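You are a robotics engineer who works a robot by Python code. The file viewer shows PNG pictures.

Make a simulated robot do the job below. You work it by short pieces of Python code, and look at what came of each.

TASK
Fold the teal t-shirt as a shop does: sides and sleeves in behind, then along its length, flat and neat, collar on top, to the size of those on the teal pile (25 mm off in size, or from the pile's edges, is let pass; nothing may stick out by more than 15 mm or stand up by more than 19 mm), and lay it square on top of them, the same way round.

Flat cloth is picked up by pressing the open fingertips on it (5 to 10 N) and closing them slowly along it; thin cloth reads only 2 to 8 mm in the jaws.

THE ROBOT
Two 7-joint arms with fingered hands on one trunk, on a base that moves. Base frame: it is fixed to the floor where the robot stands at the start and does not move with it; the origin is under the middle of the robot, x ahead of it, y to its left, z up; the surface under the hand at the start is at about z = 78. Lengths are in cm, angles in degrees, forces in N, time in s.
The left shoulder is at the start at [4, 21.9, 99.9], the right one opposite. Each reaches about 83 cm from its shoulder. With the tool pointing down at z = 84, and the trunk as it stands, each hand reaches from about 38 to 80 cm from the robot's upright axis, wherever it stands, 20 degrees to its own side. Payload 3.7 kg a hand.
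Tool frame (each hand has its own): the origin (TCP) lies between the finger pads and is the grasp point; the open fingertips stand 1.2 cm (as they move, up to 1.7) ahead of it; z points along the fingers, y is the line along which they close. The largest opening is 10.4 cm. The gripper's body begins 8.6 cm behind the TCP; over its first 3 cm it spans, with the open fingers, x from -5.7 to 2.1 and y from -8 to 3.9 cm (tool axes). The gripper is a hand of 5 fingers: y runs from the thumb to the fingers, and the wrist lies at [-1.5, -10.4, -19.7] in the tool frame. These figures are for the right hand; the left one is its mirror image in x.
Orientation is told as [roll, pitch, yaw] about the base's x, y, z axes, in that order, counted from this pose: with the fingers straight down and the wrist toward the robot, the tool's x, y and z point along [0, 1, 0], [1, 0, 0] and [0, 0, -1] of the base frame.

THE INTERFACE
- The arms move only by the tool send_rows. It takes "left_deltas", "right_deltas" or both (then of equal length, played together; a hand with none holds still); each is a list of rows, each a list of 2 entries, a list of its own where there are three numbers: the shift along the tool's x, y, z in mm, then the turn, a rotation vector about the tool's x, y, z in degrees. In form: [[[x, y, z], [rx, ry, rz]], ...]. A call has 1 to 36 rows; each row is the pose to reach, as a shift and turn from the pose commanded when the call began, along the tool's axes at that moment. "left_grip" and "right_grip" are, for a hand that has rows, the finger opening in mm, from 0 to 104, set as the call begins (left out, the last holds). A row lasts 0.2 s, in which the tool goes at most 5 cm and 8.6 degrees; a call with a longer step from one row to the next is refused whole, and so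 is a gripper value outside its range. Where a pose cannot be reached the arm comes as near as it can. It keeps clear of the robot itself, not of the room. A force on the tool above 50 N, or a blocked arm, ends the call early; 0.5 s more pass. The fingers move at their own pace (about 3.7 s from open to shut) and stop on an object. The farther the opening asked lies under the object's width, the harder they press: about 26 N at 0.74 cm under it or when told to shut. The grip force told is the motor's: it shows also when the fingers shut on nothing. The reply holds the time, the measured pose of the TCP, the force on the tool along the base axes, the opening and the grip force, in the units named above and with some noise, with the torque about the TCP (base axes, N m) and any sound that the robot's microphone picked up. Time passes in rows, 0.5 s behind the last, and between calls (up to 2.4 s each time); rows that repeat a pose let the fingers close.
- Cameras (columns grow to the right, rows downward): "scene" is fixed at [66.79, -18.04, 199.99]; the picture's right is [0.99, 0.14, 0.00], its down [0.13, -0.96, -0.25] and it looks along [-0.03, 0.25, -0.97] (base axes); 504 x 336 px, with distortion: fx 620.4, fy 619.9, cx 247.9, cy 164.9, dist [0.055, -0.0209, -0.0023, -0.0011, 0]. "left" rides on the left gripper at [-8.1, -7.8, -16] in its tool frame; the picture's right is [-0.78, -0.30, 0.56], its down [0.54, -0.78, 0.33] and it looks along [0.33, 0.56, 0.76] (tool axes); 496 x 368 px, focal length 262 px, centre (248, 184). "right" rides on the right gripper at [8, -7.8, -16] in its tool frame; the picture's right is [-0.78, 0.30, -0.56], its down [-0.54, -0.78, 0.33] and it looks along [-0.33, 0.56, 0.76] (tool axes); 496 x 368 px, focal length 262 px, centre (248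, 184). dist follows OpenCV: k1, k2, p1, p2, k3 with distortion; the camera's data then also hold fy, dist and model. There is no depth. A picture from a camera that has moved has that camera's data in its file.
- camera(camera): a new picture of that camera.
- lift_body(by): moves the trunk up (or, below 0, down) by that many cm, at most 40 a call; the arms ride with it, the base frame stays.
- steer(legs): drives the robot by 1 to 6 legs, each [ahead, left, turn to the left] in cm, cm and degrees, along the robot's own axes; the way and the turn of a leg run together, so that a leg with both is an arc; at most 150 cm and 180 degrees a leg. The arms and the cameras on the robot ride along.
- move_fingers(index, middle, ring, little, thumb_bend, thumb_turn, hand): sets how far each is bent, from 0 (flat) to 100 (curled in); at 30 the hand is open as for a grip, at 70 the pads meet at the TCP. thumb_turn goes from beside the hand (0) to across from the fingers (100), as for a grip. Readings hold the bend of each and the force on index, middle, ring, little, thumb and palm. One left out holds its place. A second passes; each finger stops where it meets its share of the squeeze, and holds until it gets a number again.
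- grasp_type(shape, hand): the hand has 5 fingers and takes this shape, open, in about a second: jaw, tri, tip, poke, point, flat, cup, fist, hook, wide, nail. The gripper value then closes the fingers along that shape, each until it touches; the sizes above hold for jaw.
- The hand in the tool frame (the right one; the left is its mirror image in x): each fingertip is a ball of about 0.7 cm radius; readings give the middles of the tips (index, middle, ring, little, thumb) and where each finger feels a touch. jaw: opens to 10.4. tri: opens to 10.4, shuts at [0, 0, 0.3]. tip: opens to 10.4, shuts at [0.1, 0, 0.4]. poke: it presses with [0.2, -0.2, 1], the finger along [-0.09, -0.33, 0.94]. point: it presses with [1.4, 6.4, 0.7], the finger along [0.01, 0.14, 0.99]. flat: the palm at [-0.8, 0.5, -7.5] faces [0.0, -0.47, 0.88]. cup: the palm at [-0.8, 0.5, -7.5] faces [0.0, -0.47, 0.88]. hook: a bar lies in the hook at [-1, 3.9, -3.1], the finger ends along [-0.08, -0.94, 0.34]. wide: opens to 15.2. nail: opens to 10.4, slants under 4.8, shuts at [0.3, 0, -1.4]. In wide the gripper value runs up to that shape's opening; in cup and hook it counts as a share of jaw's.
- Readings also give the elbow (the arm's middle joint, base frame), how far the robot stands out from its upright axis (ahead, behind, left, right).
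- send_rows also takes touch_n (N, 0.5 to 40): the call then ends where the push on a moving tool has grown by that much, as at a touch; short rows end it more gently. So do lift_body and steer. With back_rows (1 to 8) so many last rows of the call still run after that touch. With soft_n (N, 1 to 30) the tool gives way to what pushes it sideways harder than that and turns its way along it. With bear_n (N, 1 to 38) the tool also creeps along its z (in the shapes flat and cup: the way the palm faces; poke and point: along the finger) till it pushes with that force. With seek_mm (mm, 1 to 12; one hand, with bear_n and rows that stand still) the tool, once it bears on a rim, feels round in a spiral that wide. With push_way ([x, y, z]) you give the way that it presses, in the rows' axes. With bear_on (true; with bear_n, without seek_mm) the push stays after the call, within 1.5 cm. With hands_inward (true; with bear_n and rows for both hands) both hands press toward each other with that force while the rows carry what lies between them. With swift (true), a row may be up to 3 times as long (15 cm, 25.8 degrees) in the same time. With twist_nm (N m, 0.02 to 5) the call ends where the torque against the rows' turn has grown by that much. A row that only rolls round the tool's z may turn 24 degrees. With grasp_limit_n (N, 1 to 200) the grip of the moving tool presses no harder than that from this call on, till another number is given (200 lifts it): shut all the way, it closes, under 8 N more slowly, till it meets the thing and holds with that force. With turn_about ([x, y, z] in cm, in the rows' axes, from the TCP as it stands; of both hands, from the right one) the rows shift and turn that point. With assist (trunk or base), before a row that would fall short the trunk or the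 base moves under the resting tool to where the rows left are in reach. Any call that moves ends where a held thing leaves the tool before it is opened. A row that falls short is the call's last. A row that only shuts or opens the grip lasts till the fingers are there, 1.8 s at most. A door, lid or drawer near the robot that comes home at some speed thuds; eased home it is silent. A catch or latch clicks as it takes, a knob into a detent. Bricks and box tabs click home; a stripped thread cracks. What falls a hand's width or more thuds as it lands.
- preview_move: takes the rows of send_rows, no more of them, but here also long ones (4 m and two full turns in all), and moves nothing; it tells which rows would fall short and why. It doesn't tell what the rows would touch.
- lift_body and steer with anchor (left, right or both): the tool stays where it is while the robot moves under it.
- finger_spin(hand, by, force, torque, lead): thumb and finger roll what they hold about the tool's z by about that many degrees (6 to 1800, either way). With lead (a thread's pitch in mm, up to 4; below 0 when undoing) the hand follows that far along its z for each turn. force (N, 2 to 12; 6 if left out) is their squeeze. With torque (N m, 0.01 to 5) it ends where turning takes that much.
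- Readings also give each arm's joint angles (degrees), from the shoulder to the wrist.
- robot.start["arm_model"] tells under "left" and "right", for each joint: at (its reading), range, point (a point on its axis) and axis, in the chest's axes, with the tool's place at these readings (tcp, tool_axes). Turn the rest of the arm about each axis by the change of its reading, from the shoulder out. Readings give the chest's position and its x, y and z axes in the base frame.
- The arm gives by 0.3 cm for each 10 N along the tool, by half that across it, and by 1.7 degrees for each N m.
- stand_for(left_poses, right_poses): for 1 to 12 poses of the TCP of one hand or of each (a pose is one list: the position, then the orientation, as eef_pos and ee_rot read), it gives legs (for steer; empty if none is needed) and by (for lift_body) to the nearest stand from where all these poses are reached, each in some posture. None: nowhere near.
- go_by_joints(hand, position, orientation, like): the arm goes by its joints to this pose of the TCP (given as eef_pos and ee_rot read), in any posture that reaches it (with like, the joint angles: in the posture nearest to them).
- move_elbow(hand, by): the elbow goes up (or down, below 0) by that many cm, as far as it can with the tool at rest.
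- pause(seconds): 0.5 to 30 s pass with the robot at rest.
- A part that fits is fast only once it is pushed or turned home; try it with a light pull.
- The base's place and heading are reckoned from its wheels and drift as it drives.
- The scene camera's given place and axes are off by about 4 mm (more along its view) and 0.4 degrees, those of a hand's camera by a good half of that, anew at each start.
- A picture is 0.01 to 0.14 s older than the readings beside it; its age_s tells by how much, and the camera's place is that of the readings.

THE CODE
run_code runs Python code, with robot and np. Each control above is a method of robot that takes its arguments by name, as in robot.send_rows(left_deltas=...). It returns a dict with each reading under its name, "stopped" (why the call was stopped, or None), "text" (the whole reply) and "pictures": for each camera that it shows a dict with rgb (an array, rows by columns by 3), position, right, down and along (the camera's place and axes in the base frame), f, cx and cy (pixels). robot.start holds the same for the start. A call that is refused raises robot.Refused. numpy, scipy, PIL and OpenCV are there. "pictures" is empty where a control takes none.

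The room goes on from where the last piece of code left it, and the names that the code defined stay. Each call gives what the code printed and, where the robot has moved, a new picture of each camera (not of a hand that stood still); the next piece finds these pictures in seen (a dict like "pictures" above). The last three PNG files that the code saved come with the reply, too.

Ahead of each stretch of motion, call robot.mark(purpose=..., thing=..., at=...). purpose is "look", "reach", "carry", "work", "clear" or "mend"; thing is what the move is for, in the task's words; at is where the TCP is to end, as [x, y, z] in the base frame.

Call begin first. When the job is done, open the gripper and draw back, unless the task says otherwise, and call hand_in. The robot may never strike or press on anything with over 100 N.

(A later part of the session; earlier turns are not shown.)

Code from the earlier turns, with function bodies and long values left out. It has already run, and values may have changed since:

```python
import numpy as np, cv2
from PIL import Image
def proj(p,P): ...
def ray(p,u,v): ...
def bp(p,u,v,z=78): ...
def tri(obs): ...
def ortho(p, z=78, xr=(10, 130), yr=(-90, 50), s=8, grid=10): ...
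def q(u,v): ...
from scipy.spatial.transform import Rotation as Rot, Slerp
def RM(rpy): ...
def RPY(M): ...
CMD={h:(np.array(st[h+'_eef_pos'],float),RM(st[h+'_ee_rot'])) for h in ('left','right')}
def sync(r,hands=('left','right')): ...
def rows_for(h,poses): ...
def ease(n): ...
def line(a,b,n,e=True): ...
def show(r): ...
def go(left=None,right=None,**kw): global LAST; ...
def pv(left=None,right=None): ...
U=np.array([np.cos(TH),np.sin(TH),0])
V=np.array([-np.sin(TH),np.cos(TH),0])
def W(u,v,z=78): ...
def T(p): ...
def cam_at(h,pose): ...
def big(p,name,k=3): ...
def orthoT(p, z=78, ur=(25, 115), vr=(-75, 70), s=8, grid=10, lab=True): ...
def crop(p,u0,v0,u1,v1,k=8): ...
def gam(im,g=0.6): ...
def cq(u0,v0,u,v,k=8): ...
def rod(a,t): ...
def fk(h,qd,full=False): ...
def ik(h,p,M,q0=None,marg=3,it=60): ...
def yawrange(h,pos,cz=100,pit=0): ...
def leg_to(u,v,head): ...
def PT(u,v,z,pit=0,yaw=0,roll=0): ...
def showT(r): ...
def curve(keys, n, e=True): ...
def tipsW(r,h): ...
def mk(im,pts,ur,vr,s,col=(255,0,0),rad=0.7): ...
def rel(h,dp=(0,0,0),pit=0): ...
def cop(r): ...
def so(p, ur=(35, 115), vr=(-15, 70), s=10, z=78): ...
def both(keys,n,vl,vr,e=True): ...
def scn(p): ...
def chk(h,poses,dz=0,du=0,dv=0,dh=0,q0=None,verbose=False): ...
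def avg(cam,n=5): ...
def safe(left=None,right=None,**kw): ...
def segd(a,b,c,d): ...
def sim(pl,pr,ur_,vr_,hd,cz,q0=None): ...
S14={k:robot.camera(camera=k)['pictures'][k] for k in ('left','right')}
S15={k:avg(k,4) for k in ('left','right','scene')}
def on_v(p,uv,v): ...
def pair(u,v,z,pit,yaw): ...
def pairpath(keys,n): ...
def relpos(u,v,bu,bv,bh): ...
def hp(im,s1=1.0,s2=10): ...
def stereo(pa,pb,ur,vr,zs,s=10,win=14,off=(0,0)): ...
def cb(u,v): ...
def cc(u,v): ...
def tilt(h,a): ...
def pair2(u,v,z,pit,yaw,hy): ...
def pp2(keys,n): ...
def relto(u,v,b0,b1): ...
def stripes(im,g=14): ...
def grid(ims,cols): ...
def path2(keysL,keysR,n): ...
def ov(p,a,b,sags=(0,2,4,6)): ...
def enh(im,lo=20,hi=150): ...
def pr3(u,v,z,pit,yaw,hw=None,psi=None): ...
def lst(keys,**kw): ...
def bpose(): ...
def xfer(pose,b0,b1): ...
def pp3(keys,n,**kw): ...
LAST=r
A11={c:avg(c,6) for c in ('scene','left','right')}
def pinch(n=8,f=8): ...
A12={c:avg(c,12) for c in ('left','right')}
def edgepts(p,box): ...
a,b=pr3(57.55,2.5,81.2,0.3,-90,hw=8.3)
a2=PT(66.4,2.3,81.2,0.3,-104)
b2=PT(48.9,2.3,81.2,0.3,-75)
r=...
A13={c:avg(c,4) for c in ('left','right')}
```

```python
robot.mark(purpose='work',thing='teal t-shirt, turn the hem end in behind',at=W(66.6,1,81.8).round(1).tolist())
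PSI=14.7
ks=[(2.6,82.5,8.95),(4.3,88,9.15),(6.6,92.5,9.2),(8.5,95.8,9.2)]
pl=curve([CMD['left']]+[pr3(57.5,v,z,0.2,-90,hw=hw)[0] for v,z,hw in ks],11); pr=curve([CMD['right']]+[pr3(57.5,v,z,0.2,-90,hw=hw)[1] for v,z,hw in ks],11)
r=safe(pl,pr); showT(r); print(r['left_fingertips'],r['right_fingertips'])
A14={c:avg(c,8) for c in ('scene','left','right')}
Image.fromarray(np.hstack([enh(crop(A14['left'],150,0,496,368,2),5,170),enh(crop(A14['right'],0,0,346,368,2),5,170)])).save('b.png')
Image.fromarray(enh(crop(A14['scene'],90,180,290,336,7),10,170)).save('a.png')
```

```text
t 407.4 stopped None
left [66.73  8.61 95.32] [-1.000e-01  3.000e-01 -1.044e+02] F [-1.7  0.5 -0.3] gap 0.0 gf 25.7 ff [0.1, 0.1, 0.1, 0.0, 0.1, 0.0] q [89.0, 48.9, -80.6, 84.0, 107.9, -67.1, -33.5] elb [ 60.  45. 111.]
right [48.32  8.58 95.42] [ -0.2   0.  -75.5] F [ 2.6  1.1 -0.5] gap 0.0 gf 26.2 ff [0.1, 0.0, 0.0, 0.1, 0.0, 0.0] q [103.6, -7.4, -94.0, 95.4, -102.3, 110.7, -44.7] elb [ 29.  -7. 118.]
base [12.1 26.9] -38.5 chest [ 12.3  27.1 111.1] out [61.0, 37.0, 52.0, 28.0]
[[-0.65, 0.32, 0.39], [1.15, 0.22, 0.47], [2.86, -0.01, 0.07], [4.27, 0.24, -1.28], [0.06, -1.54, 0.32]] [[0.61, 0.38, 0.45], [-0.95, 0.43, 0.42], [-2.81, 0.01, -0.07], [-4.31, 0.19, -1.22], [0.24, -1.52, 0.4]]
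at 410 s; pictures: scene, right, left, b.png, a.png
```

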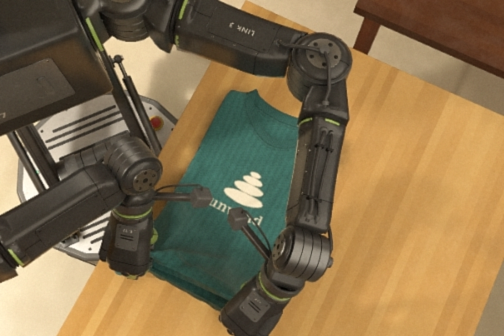

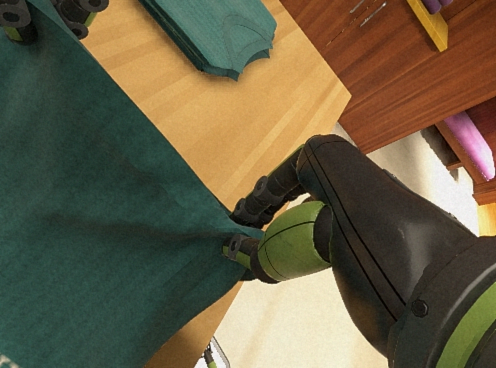

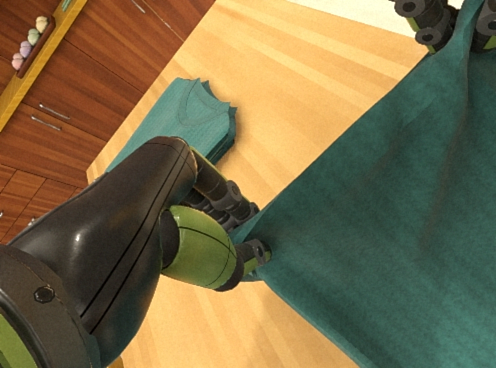

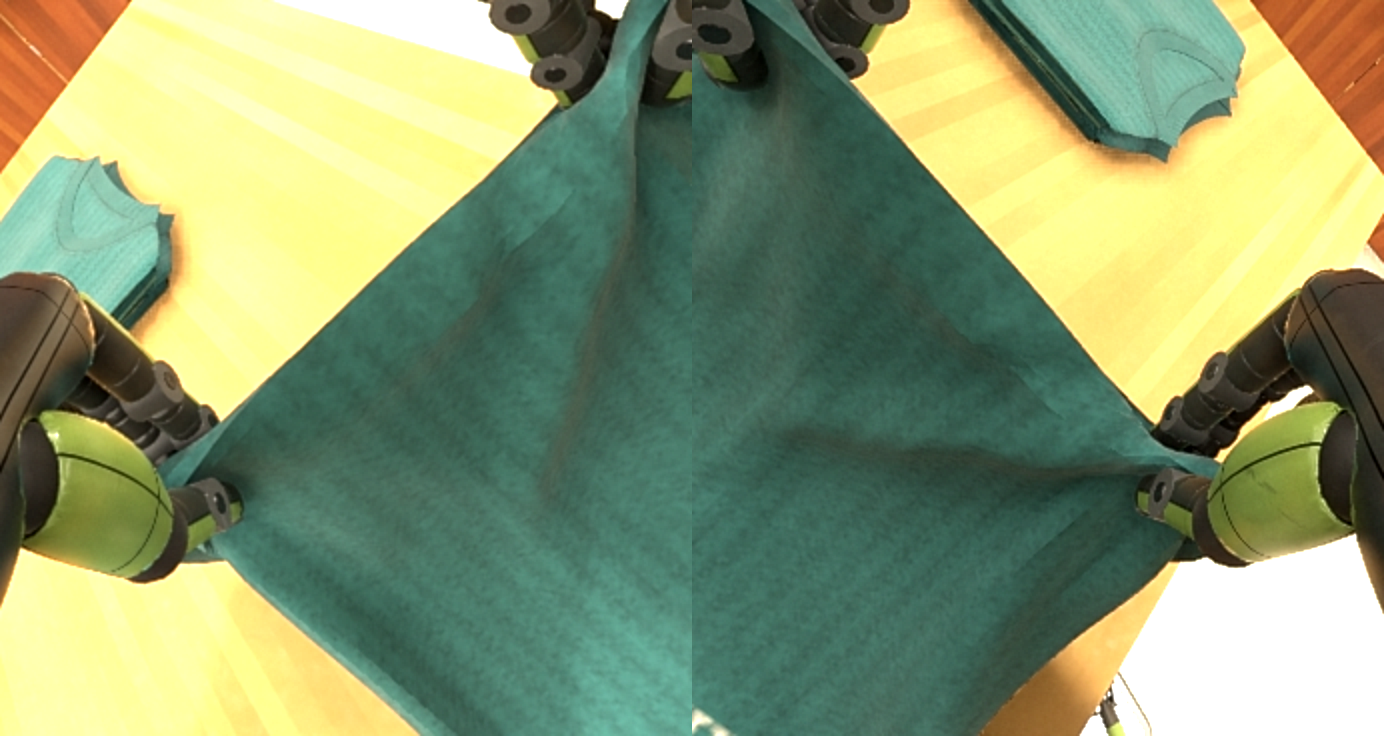

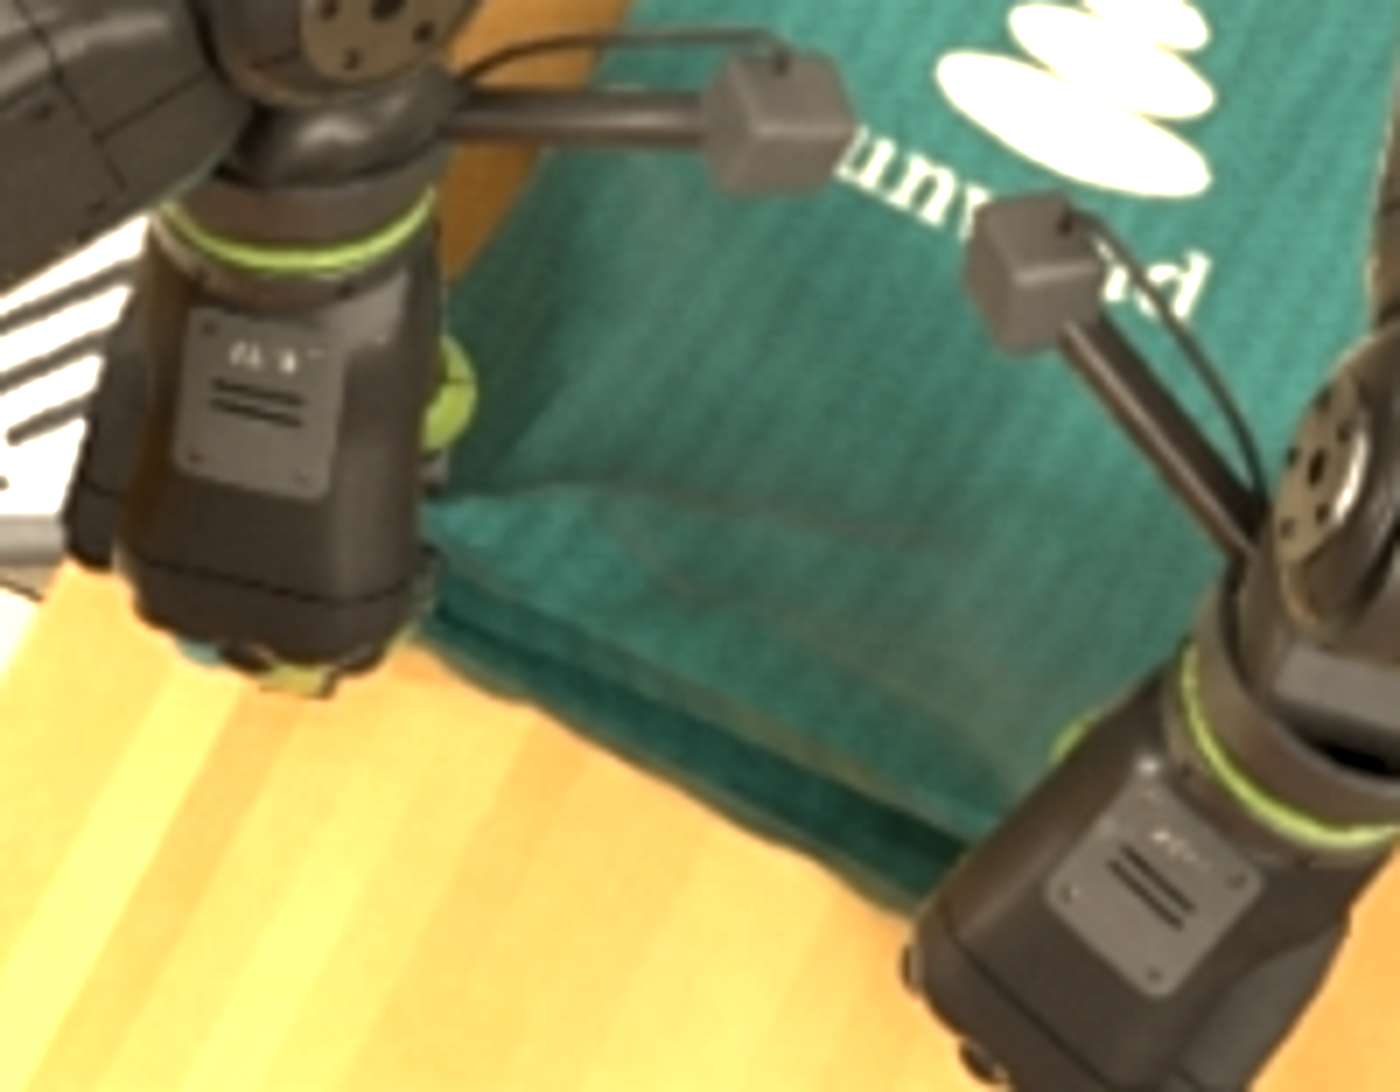

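```python
Image.fromarray(np.hstack([so(A14['scene'],ur=(35,80),vr=(-5,60),s=14),so(A11['scene'],ur=(35,80),vr=(-5,60),s=14)])).save('a.png')
sp=scn(A14['scene'])
for h in ('left','right'):
    print(h,proj(sp,np.array(LAST[h+'_eef_pos'])))
```

```text
left [240.18464502 302.88317758]
right [142.21675648 252.4286207 ]
at 410 s; pictures: a.png
```

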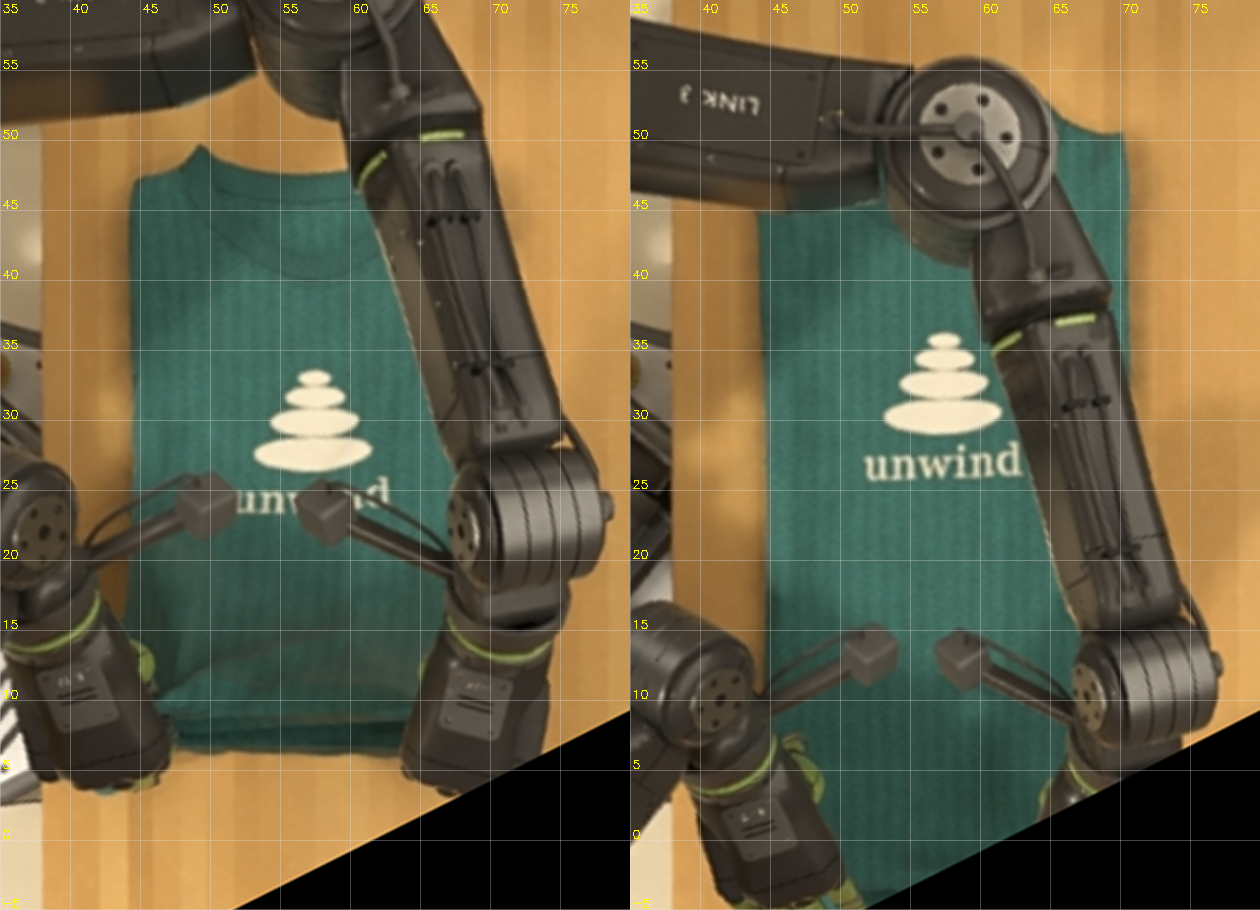

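```python
a,b=pp3([(57.5,8.5,95.8,0.2,-90),(57.5,8.0,93.2,0,-90),(57.5,5.6,91,1,-90),(57.5,2.9,87.6,3,-90),(57.5,1.2,84.6,4,-90),(57.5,0.6,82.6,4,-90)],12,hw=9.05)
r=safe(a,b); showT(r)
A15={c:avg(c,8) for c in ('scene','left','right')}
Image.fromarray(np.hstack([enh(crop(A15['left'],150,0,496,368,2),5,170),enh(crop(A15['right'],0,0,346,368,2),5,170)])).save('b.png')
Image.fromarray(so(A15['scene'],ur=(35,80),vr=(-12,60),s=14)).save('a.png')
```

```text
t 412.3 stopped None
left [66.59  0.72 82.09] [  -0.4    3.9 -104.6] F [-0.6  0.9  0.2] gap 0.0 gf 26.4 ff [0.1, 0.0, 0.0, 0.1, 0.0, 0.0] q [79.4, 32.0, -86.9, 66.2, 103.1, -56.8, -38.8] elb [ 60.  36. 106.]
right [48.42  0.49 82.21] [ -0.1   3.6 -75.4] F [1.6 0.9 0.5] gap 0.0 gf 25.9 ff [0.0, 0.1, 0.0, 0.0, 0.0, 0.0] q [91.6, 3.4, -107.2, 96.2, -115.5, 95.1, -47.8] elb [ 26. -12. 111.]
base [12.1 26.9] -38.5 chest [ 12.3  26.9 111. ] out [66.0, 37.0, 44.0, 28.0]
at 424 s; pictures: scene, right, left, b.png, a.png
```

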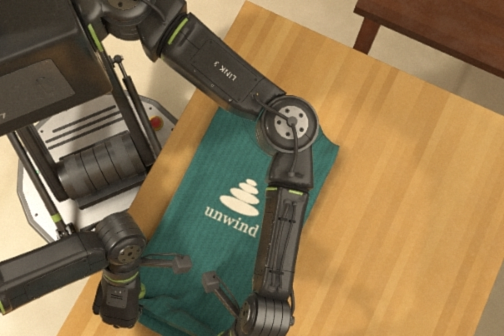

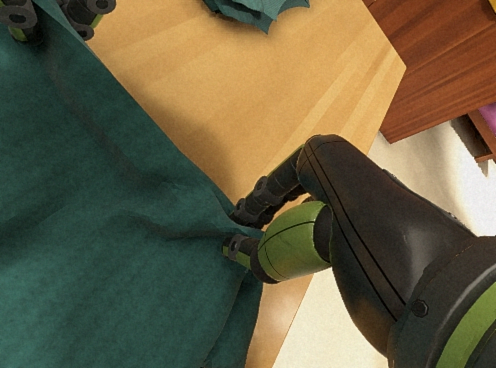

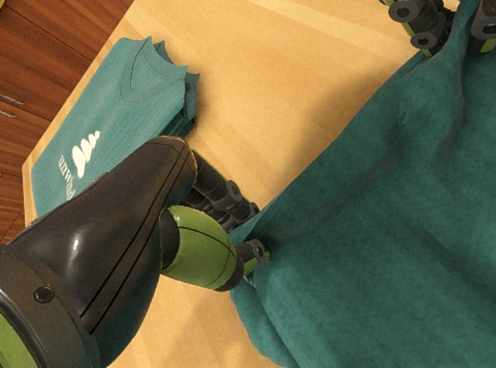

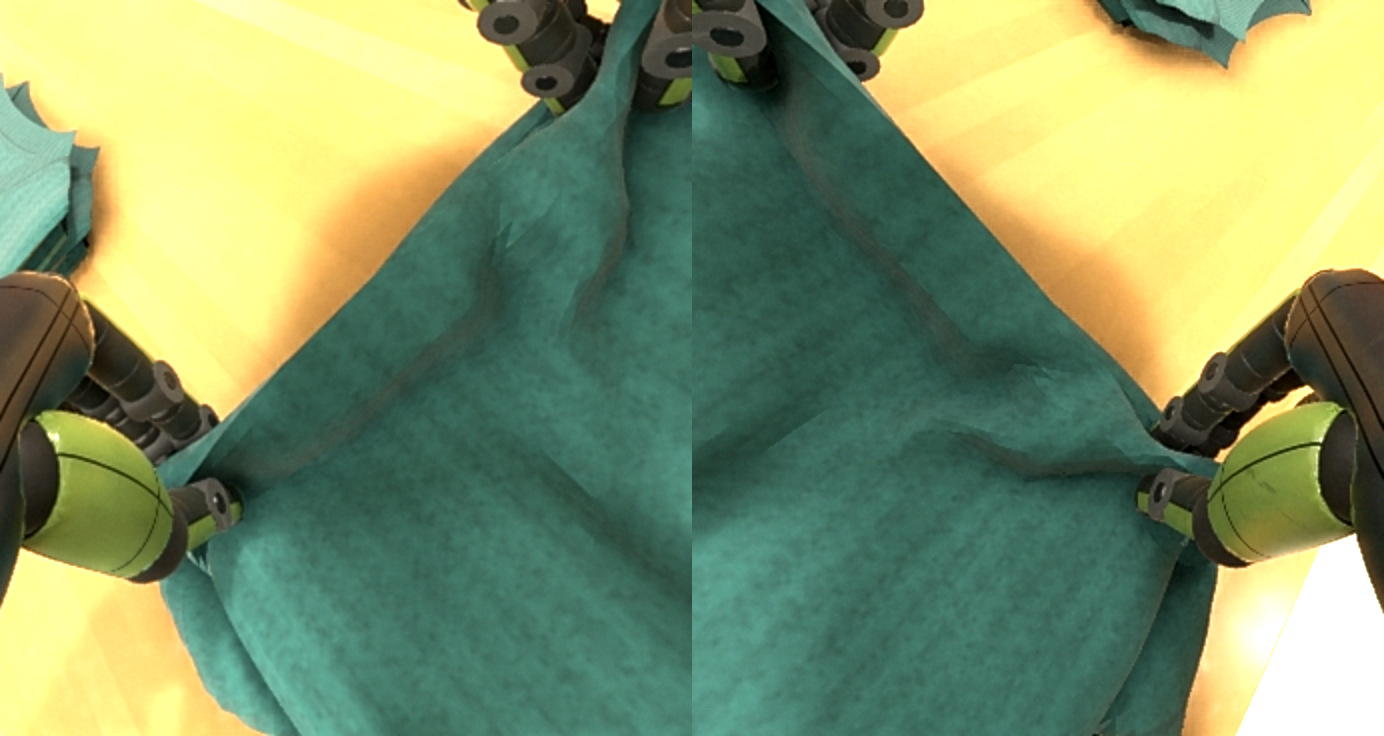

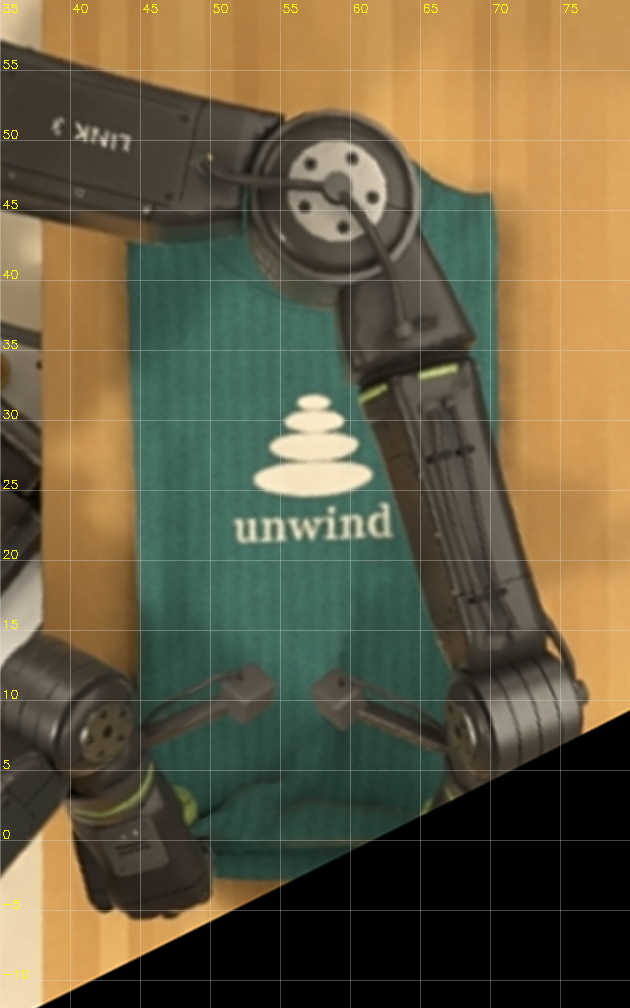

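```python
showT(LAST)
A15={c:avg(c,8) for c in ('scene','left','right')}
ur=(38,78);vr=(-10,16)
i1=orthoT(A15['left'],z=78.8,ur=ur,vr=vr,s=22,grid=5); i2=orthoT(A15['right'],z=78.8,ur=ur,vr=vr,s=22,grid=5)
Image.fromarray(enh(np.hstack([i1,i2]),10,190)).save('b.png')
```

```text
t 412.3 stopped None
left [66.59  0.72 82.09] [  -0.4    3.9 -104.6] F [-0.6  0.9  0.2] gap 0.0 gf 26.4 ff [0.1, 0.0, 0.0, 0.1, 0.0, 0.0] q [79.4, 32.0, -86.9, 66.2, 103.1, -56.8, -38.8] elb [ 60.  36. 106.]
right [48.42  0.49 82.21] [ -0.1   3.6 -75.4] F [1.6 0.9 0.5] gap 0.0 gf 25.9 ff [0.0, 0.1, 0.0, 0.0, 0.0, 0.0] q [91.6, 3.4, -107.2, 96.2, -115.5, 95.1, -47.8] elb [ 26. -12. 111.]
base [12.1 26.9] -38.5 chest [ 12.3  26.9 111. ] out [66.0, 37.0, 44.0, 28.0]
at 428 s; pictures: b.png
```

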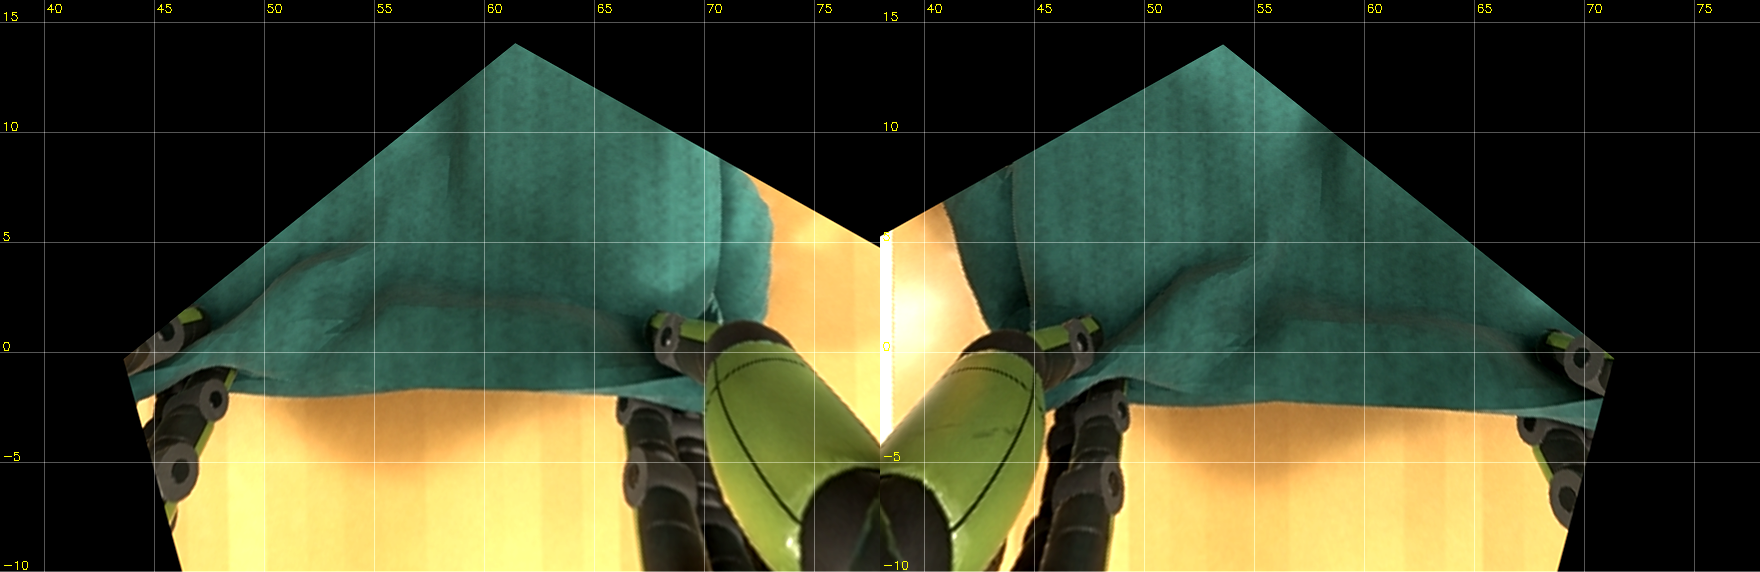

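```python
def hp(h,u,v,z,pit=0,yaw=-90,psi=0,roll=0):
    # hand pose: pair heading yaw, toe-in psi, wrist leaning outward by roll, pitch about the fold line
    s=1 if h=='left' else -1
    M=RM([0,0,-19.0-s*psi])
    A=Rot.from_euler('z',-19,degrees=True).as_matrix()
    Rr=Rot.from_rotvec(U*np.radians(-s*roll)).as_matrix(); Rp=Rot.from_rotvec(V*np.radians(pit)).as_matrix(); Ry=Rot.from_euler('z',yaw,degrees=True).as_matrix()
    return (W(u,v,z),Ry@Rp@Rr@M)
for h in ('left','right'):
    p,M=hp(h,57,10,80,0,-90,0,15); print(h,'wrist',T(p+M@np.array([1.5 if h=='left' else -1.5,-10.4,-19.7])).round(1),'cam',T(p+M@np.array([-8 if h=='left' else 8,-7.8,-16])).round(1))
print(np.round(hp('left',66,0,82,4,-90,14.7,0)[1]-CMD['left'][1],2))
for pt in (20,15):
    pl=[hp('left',66.5,0.6,80.4,pt,-90,12),hp('left',66.5,-4.6,80.4,pt,-90,12)]; pr=[hp('right',48.5,0.6,80.4,pt,-90,12),hp('right',48.5,-4.6,80.4,pt,-90,12)]
    print(pt); x=pv(pl,pr)
print('narrow grips')
pl=[hp('left',70,11.9,88,0,-90,8,20),hp('left',70,11.9,88,0,-90,8,20),hp('left',66,11.9,86,0,-90,5,10),hp('left',64.6,11.9,79.4,0,-90,4,0),hp('left',64.6,11.9,84,0,-90,8,10)]
pr=[hp('right',50.6,11.9,86,0,-90,3,0),hp('right',50.6,11.9,79.4,0,-90,3,0),hp('right',50.6,11.9,81,0,-90,6,23),hp('right',50.6,11.9,81,0,-90,6,23),hp('right',50.6,11.9,84,0,-90,8,10)]
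x=pv(pl,pr)
```

```text
left wrist [63.5 20.4 98.6] cam [53.4 17.8 97.5]
right wrist [50.5 20.4 98.6] cam [60.6 17.8 97.5]
[[ 0.   -0.   -0.02]
 [ 0.    0.    0.01]
 [-0.02  0.    0.  ]]
20
every row is in reach
left fingertips at the last pose, as now bent (base frame): [[60.9, -25.7, 79.5], [62.5, -26.5, 79.3], [63.9, -27.3, 79.6], [65.0, -28.6, 80.6], [62.3, -24.6, 80.1]]
right fingertips at the last pose, as now bent (base frame): [[44.8, -20.5, 79.6], [43.4, -20.3, 79.5], [41.5, -19.8, 79.8], [39.8, -20.1, 80.8], [44.6, -18.6, 80.2]]
15
every row is in reach
left fingertips at the last pose, as now bent (base frame): [[60.9, -25.7, 79.5], [62.5, -26.5, 79.3], [63.9, -27.3, 79.6], [65.0, -28.5, 80.8], [62.3, -24.6, 80.0]]
right fingertips at the last pose, as now bent (base frame): [[44.8, -20.5, 79.6], [43.3, -20.3, 79.5], [41.5, -19.8, 79.9], [39.9, -20.1, 80.9], [44.6, -18.6, 80.0]]
narrow grips
every row is in reach
left fingertips at the last pose, as now bent (base frame): [[64.3, -9.6, 83.2], [65.9, -10.4, 82.8], [67.5, -10.9, 82.9], [68.9, -11.8, 83.9], [65.7, -8.3, 83.2]]
right fingertips at the last pose, as now bent (base frame): [[52.2, -5.8, 83.3], [50.8, -5.5, 83.1], [48.9, -4.7, 83.1], [47.2, -4.6, 84.1], [52.2, -3.8, 83.2]]
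at 428 s; pictures: scene
```

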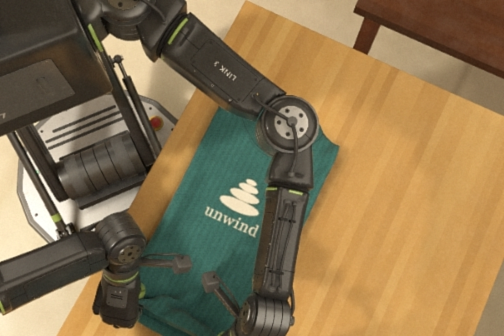

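```python
robot.mark(purpose='work',thing='teal t-shirt, draw the tucked hem forward',at=W(66.5,-4.6,80.4).round(1).tolist())
r=go([CMD['left']]*4,[CMD['right']]*4,left_grip=30,right_grip=30)
r=safe(line(CMD['left'],hp('left',66.5,0.7,81.5,18,-90,12),5),line(CMD['right'],hp('right',48.5,0.7,81.5,18,-90,12),5))
r=go([CMD['left']]*7,[CMD['right']]*7,bear_n=4.5); showT(r); print(T(tipsW(r,'left')[0]),T(tipsW(r,'right')[0]))
A16={c:avg(c,4) for c in ('scene','left','right')}
Image.fromarray(np.hstack([enh(crop(A16['left'],150,0,496,368,2),5,170),enh(crop(A16['right'],0,0,346,368,2),5,170)])).save('b.png')
Image.fromarray(so(A16['scene'],ur=(35,80),vr=(-12,60),s=14)).save('a.png')
```

```text
t 433.7 stopped None
left [66.59  1.14 79.91] [  -4.    17.3 -102.6] F [-0.  -0.2  1.1] gap 3.04 gf 0.1 ff [0.0, 0.0, 0.0, 0.0, 0.0, 0.0] q [81.2, 22.6, -91.4, 54.0, 100.5, -66.8, -34.4] elb [ 58.  31. 106.]
right [48.39  0.9  80.28] [  3.6  17.6 -77.7] F [0.7 0.7 2.7] gap 2.96 gf 0.1 ff [0.0, 0.0, 0.0, 0.0, 0.0, 0.1] q [87.1, 10.2, -102.9, 95.2, -111.8, 86.1, -50.8] elb [ 24. -15. 109.]
base [12.1 26.9] -38.5 chest [ 12.3  26.9 111. ] out [67.0, 37.0, 39.0, 31.0]
[65.56961785 -0.69932806 78.98895849] [49.49410843 -0.94605833 79.27767192]
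at 434 s; pictures: scene, right, left, b.png, a.png
```

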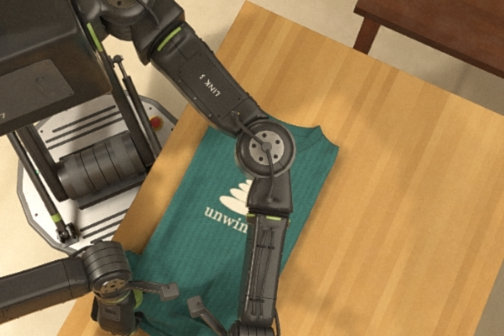

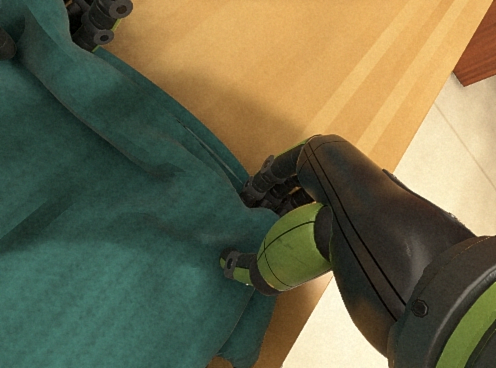

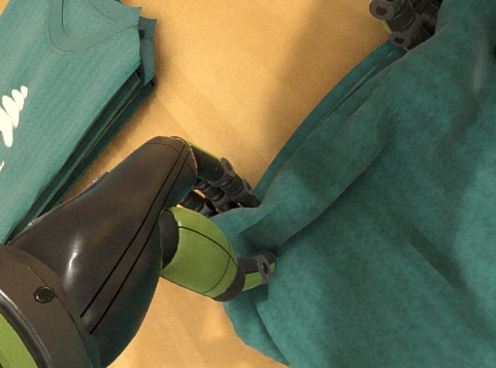

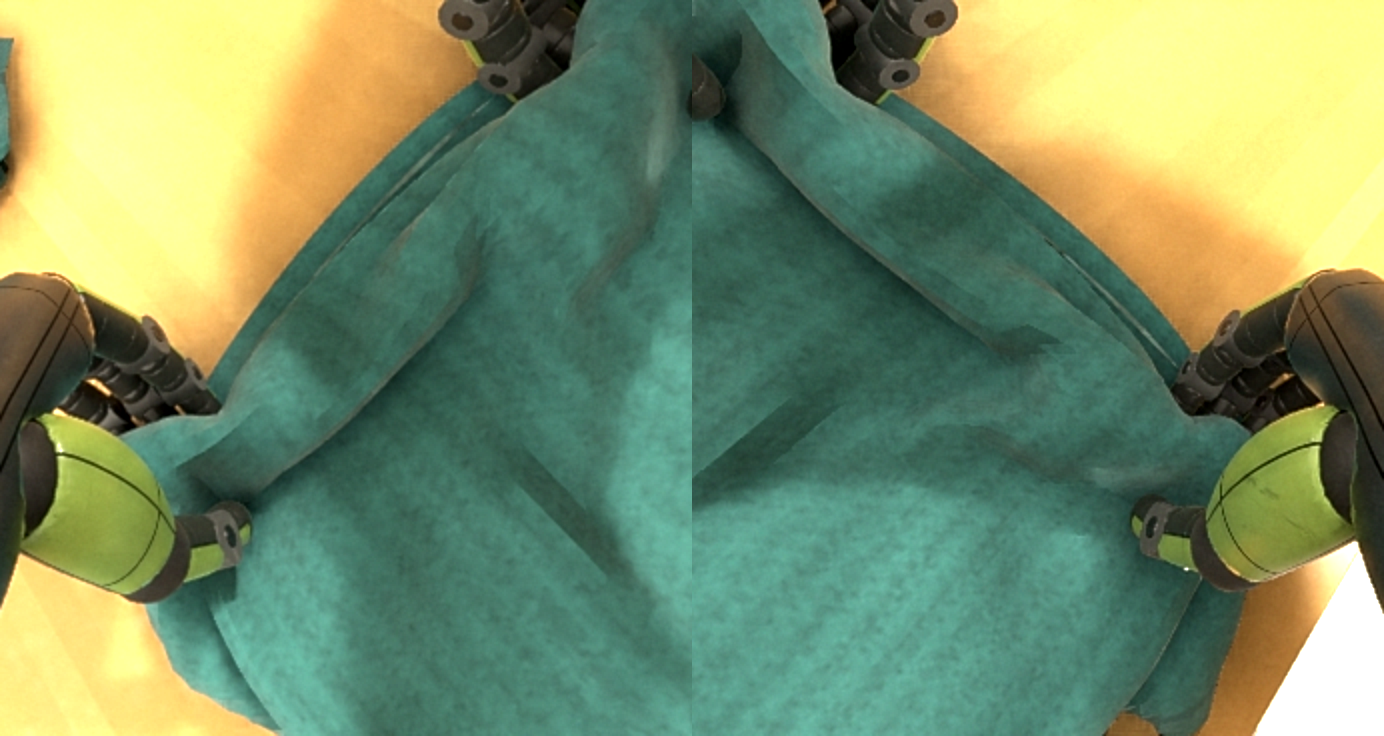

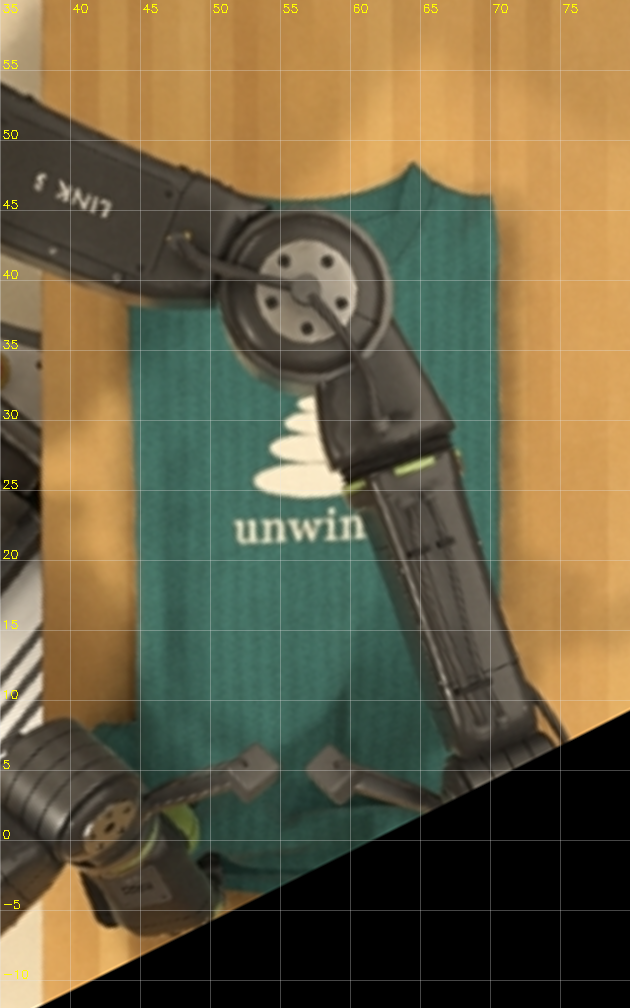

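```python
def sh(h,du,dv,dz=0): return (CMD[h][0]+W(du,dv,dz),CMD[h][1])
pl=[CMD['left']]*3+line(CMD['left'],sh('left',0,-5.5),7); pr=[CMD['right']]*3+line(CMD['right'],sh('right',0,-5.5),7)
r=safe(pl,pr,bear_n=4.5); showT(r)
A16={c:avg(c,4) for c in ('scene','left','right')}
Image.fromarray(np.hstack([enh(crop(A16['left'],150,0,496,368,2),5,170),enh(crop(A16['right'],0,0,346,368,2),5,170)])).save('b.png')
Image.fromarray(so(A16['scene'],ur=(35,80),vr=(-12,60),s=14)).save('a.png')
```

```text
t 437.0 stopped None
left [66.64 -4.01 79.56] [  -4.    17.4 -102.5] F [ 0.9  3.5 12.6] gap 2.82 gf 0.1 ff [0.1, 0.0, 0.0, 0.0, 0.0, 0.0] q [80.4, 6.8, -88.7, 28.7, 101.6, -69.8, -44.1] elb [ 54.  24. 106.]
right [48.49 -4.01 79.72] [  3.8  17.5 -77.5] F [ 0.5  4.6 11.5] gap 3.04 gf 0.1 ff [0.0, 0.0, 0.1, 0.0, 0.0, 0.0] q [87.0, 15.5, -103.7, 92.5, -112.5, 82.3, -57.9] elb [ 22. -17. 109.]
base [12.1 26.9] -38.5 chest [ 12.   27.1 111. ] out [70.0, 38.0, 30.0, 35.0]
at 438 s; pictures: scene, right, left, b.png, a.png
```

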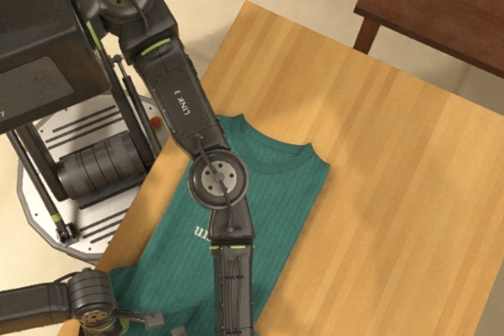

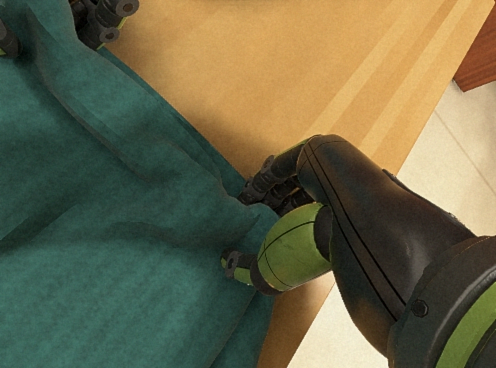

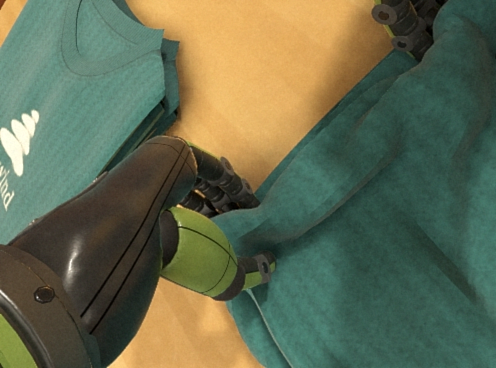

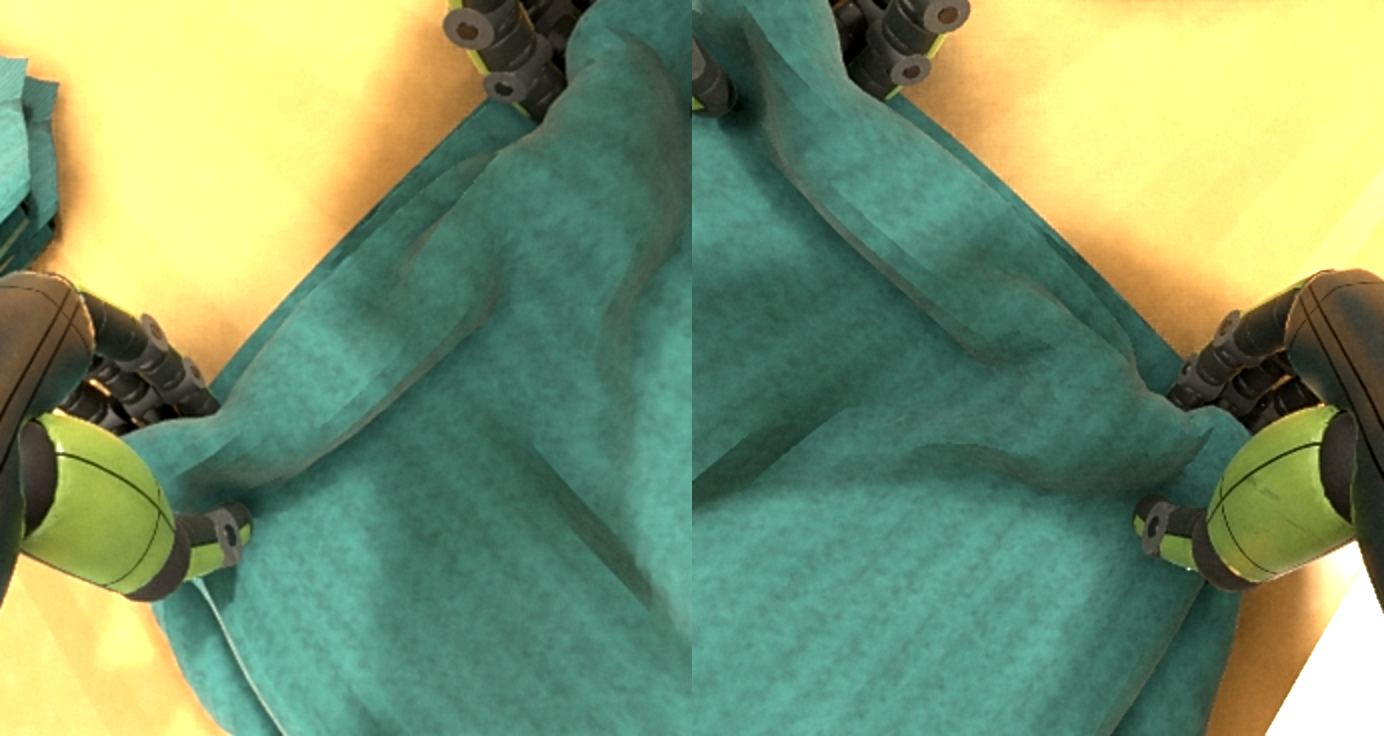

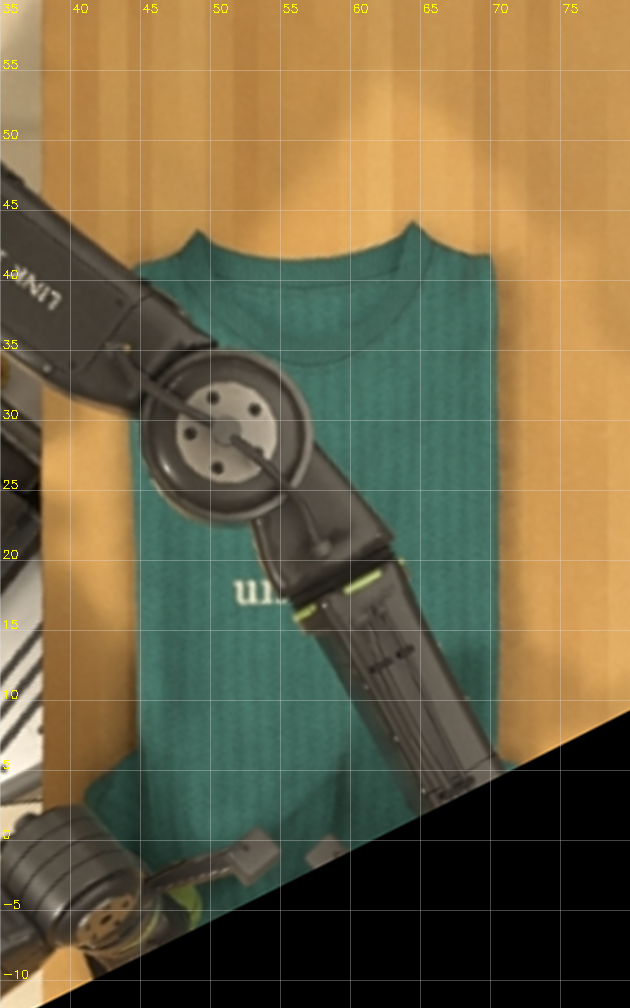

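```python
r=go([sh('left',0,-0.05,0.22)]*2,[sh('right',0,-0.05,0.22)]*2); showT(r)
for h in ('left','right'):
    r=robot.move_fingers(hand=h,thumb_bend=8); LAST=r
showT(r)
for h in ('left','right'): print(h,[T(x).round(1).tolist() for x in tipsW(r,h)])
A16={c:avg(c,3) for c in ('scene','left','right')}
Image.fromarray(np.hstack([enh(crop(A16['left'],150,0,496,368,2),5,170),enh(crop(A16['right'],0,0,346,368,2),5,170)])).save('b.png')
```

```text
t 438.2 stopped None
left [66.65 -4.11 79.67] [  -3.9   17.4 -102.5] F [ 1.   3.2 10.6] gap 3.06 gf 0.0 ff [0.1, 0.0, 0.0, 0.0, 0.0, 0.1] q [80.5, 6.8, -88.7, 28.8, 101.5, -69.8, -43.9] elb [ 54.  24. 106.]
right [48.42 -4.16 79.86] [  3.7  17.5 -77.5] F [ 0.2  3.9 10. ] gap 3.1 gf 0.0 ff [0.0, 0.1, 0.0, 0.0, 0.1, 0.0] q [87.2, 15.7, -103.7, 92.7, -112.4, 82.5, -58.0] elb [ 22. -17. 109.]
base [12.2 26.9] -38.5 chest [ 12.1  27.  111. ] out [70.0, 38.0, 30.0, 35.0]
t 440.4 stopped None
left [66.6  -4.18 79.73] [  -4.    17.3 -102.5] F [ 0.6  2.8 11.6] gap 8.46 gf 0.1 ff [0.0, 0.1, 0.0, 0.0, 0.0, 0.0] q [80.5, 6.8, -88.6, 28.9, 101.6, -69.8, -43.9] elb [ 54.  24. 106.]
right [48.48 -4.24 79.91] [  3.8  17.4 -77.5] F [1.3 2.9 9.8] gap 7.8 gf 0.1 ff [0.0, 0.0, 0.0, 0.1, 0.1, 0.1] q [87.3, 15.7, -103.6, 92.7, -112.5, 82.5, -58.0] elb [ 22. -17. 109.]
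base [12.1 26.9] -38.5 chest [ 12.1  27.  111. ] out [70.0, 38.0, 30.0, 35.0]
left [[65.6, -6.0, 78.6], [67.2, -6.5, 78.6], [68.8, -6.8, 78.9], [70.3, -7.6, 79.9], [68.9, 2.5, 82.4]]
right [[49.5, -6.2, 78.8], [47.9, -6.4, 78.8], [46.3, -6.7, 79.1], [44.8, -7.6, 80.0], [46.4, 1.9, 82.2]]
at 441 s; pictures: scene, right, left, b.png
```

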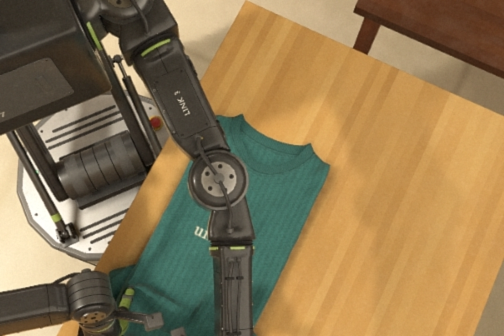

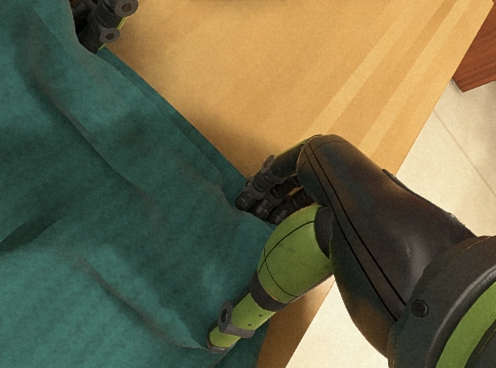

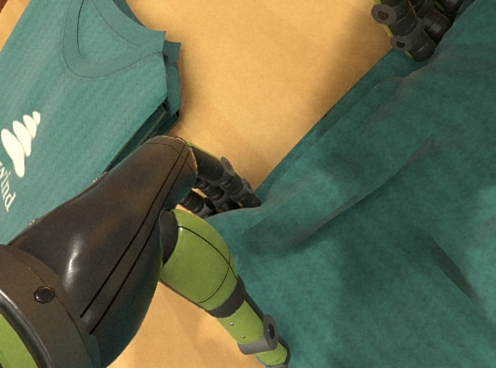

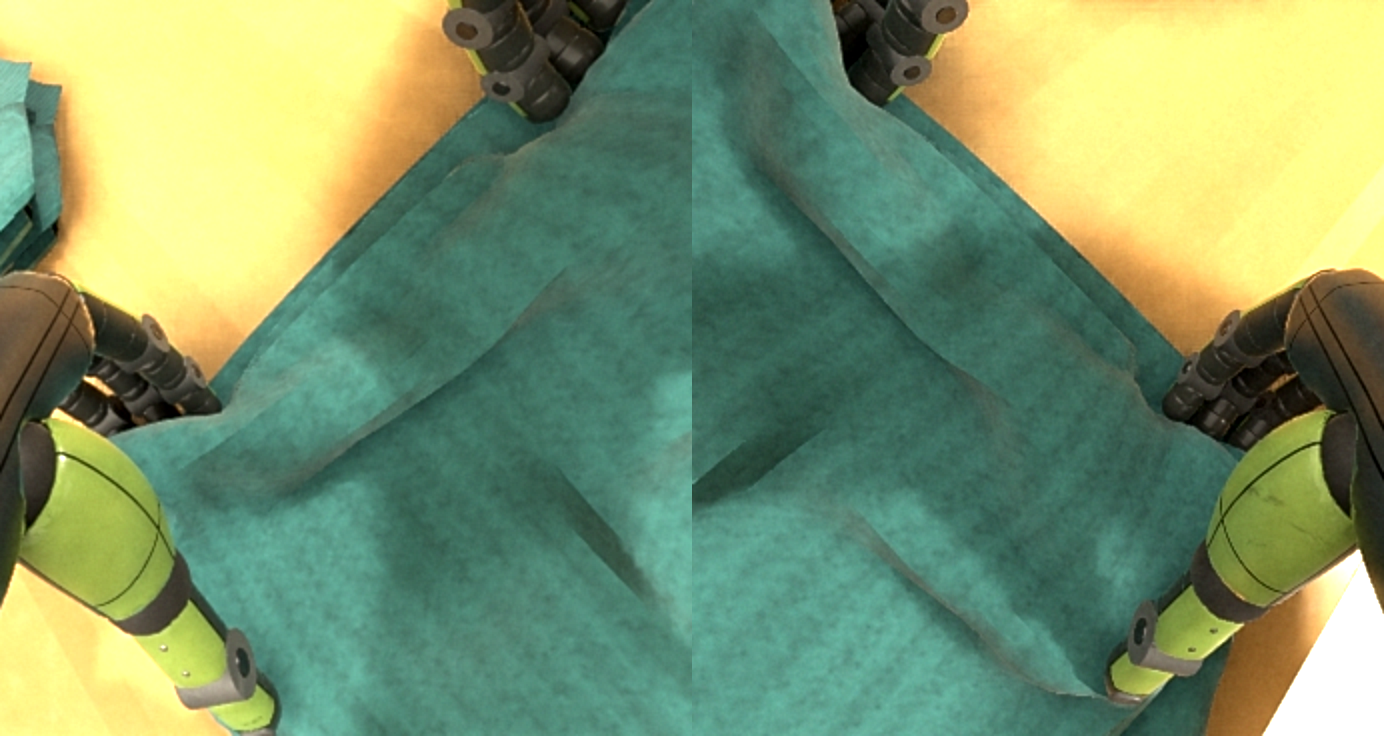

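```python
r=go(line(CMD['left'],sh('left',0,0,2.2),3),line(CMD['right'],sh('right',0,0,2.2),3)); showT(r)
A16={c:avg(c,4) for c in ('scene','left','right')}
Image.fromarray(np.hstack([enh(crop(A16['left'],150,0,496,368,2),5,170),enh(crop(A16['right'],0,0,346,368,2),5,170)])).save('b.png')
ur=(38,78);vr=(-14,12)
tp=np.r_[tipsW(r,'right'),tipsW(r,'left')]
i1=mk(orthoT(A16['left'],z=79.3,ur=ur,vr=vr,s=22,grid=5),tp,ur,vr,22); i2=mk(orthoT(A16['right'],z=79.3,ur=ur,vr=vr,s=22,grid=5),tp,ur,vr,22)
Image.fromarray(enh(np.hstack([i1,i2]),10,190)).save('c.png')
```

```text
t 441.6 stopped stopped in row 3 (right hand): the held thing left the tool; the commanded pose is now the measured one
left [66.53 -4.18 81.41] [  -4.    17.8 -102.6] F [0.1 0.3 0. ] gap 9.24 gf 0.1 ff [0.0, 0.0, 0.0, 0.0, 0.0, 0.0] q [82.2, 8.7, -88.4, 33.1, 100.8, -71.2, -40.9] elb [ 55.  24. 107.]
right [48.33 -4.32 81.69] [  3.6  17.7 -77.7] F [ 0.7  0.7 -0.3] gap 8.56 gf 0.0 ff [0.0, 0.0, 0.0, 0.0, 0.0, 0.0] q [89.1, 16.4, -102.4, 94.2, -110.5, 84.2, -58.1] elb [ 21. -17. 110.]
base [12.1 26.9] -38.5 chest [ 12.3  26.8 111. ] out [70.0, 37.0, 31.0, 35.0]
at 442 s; pictures: scene, right, left, b.png, c.png
```

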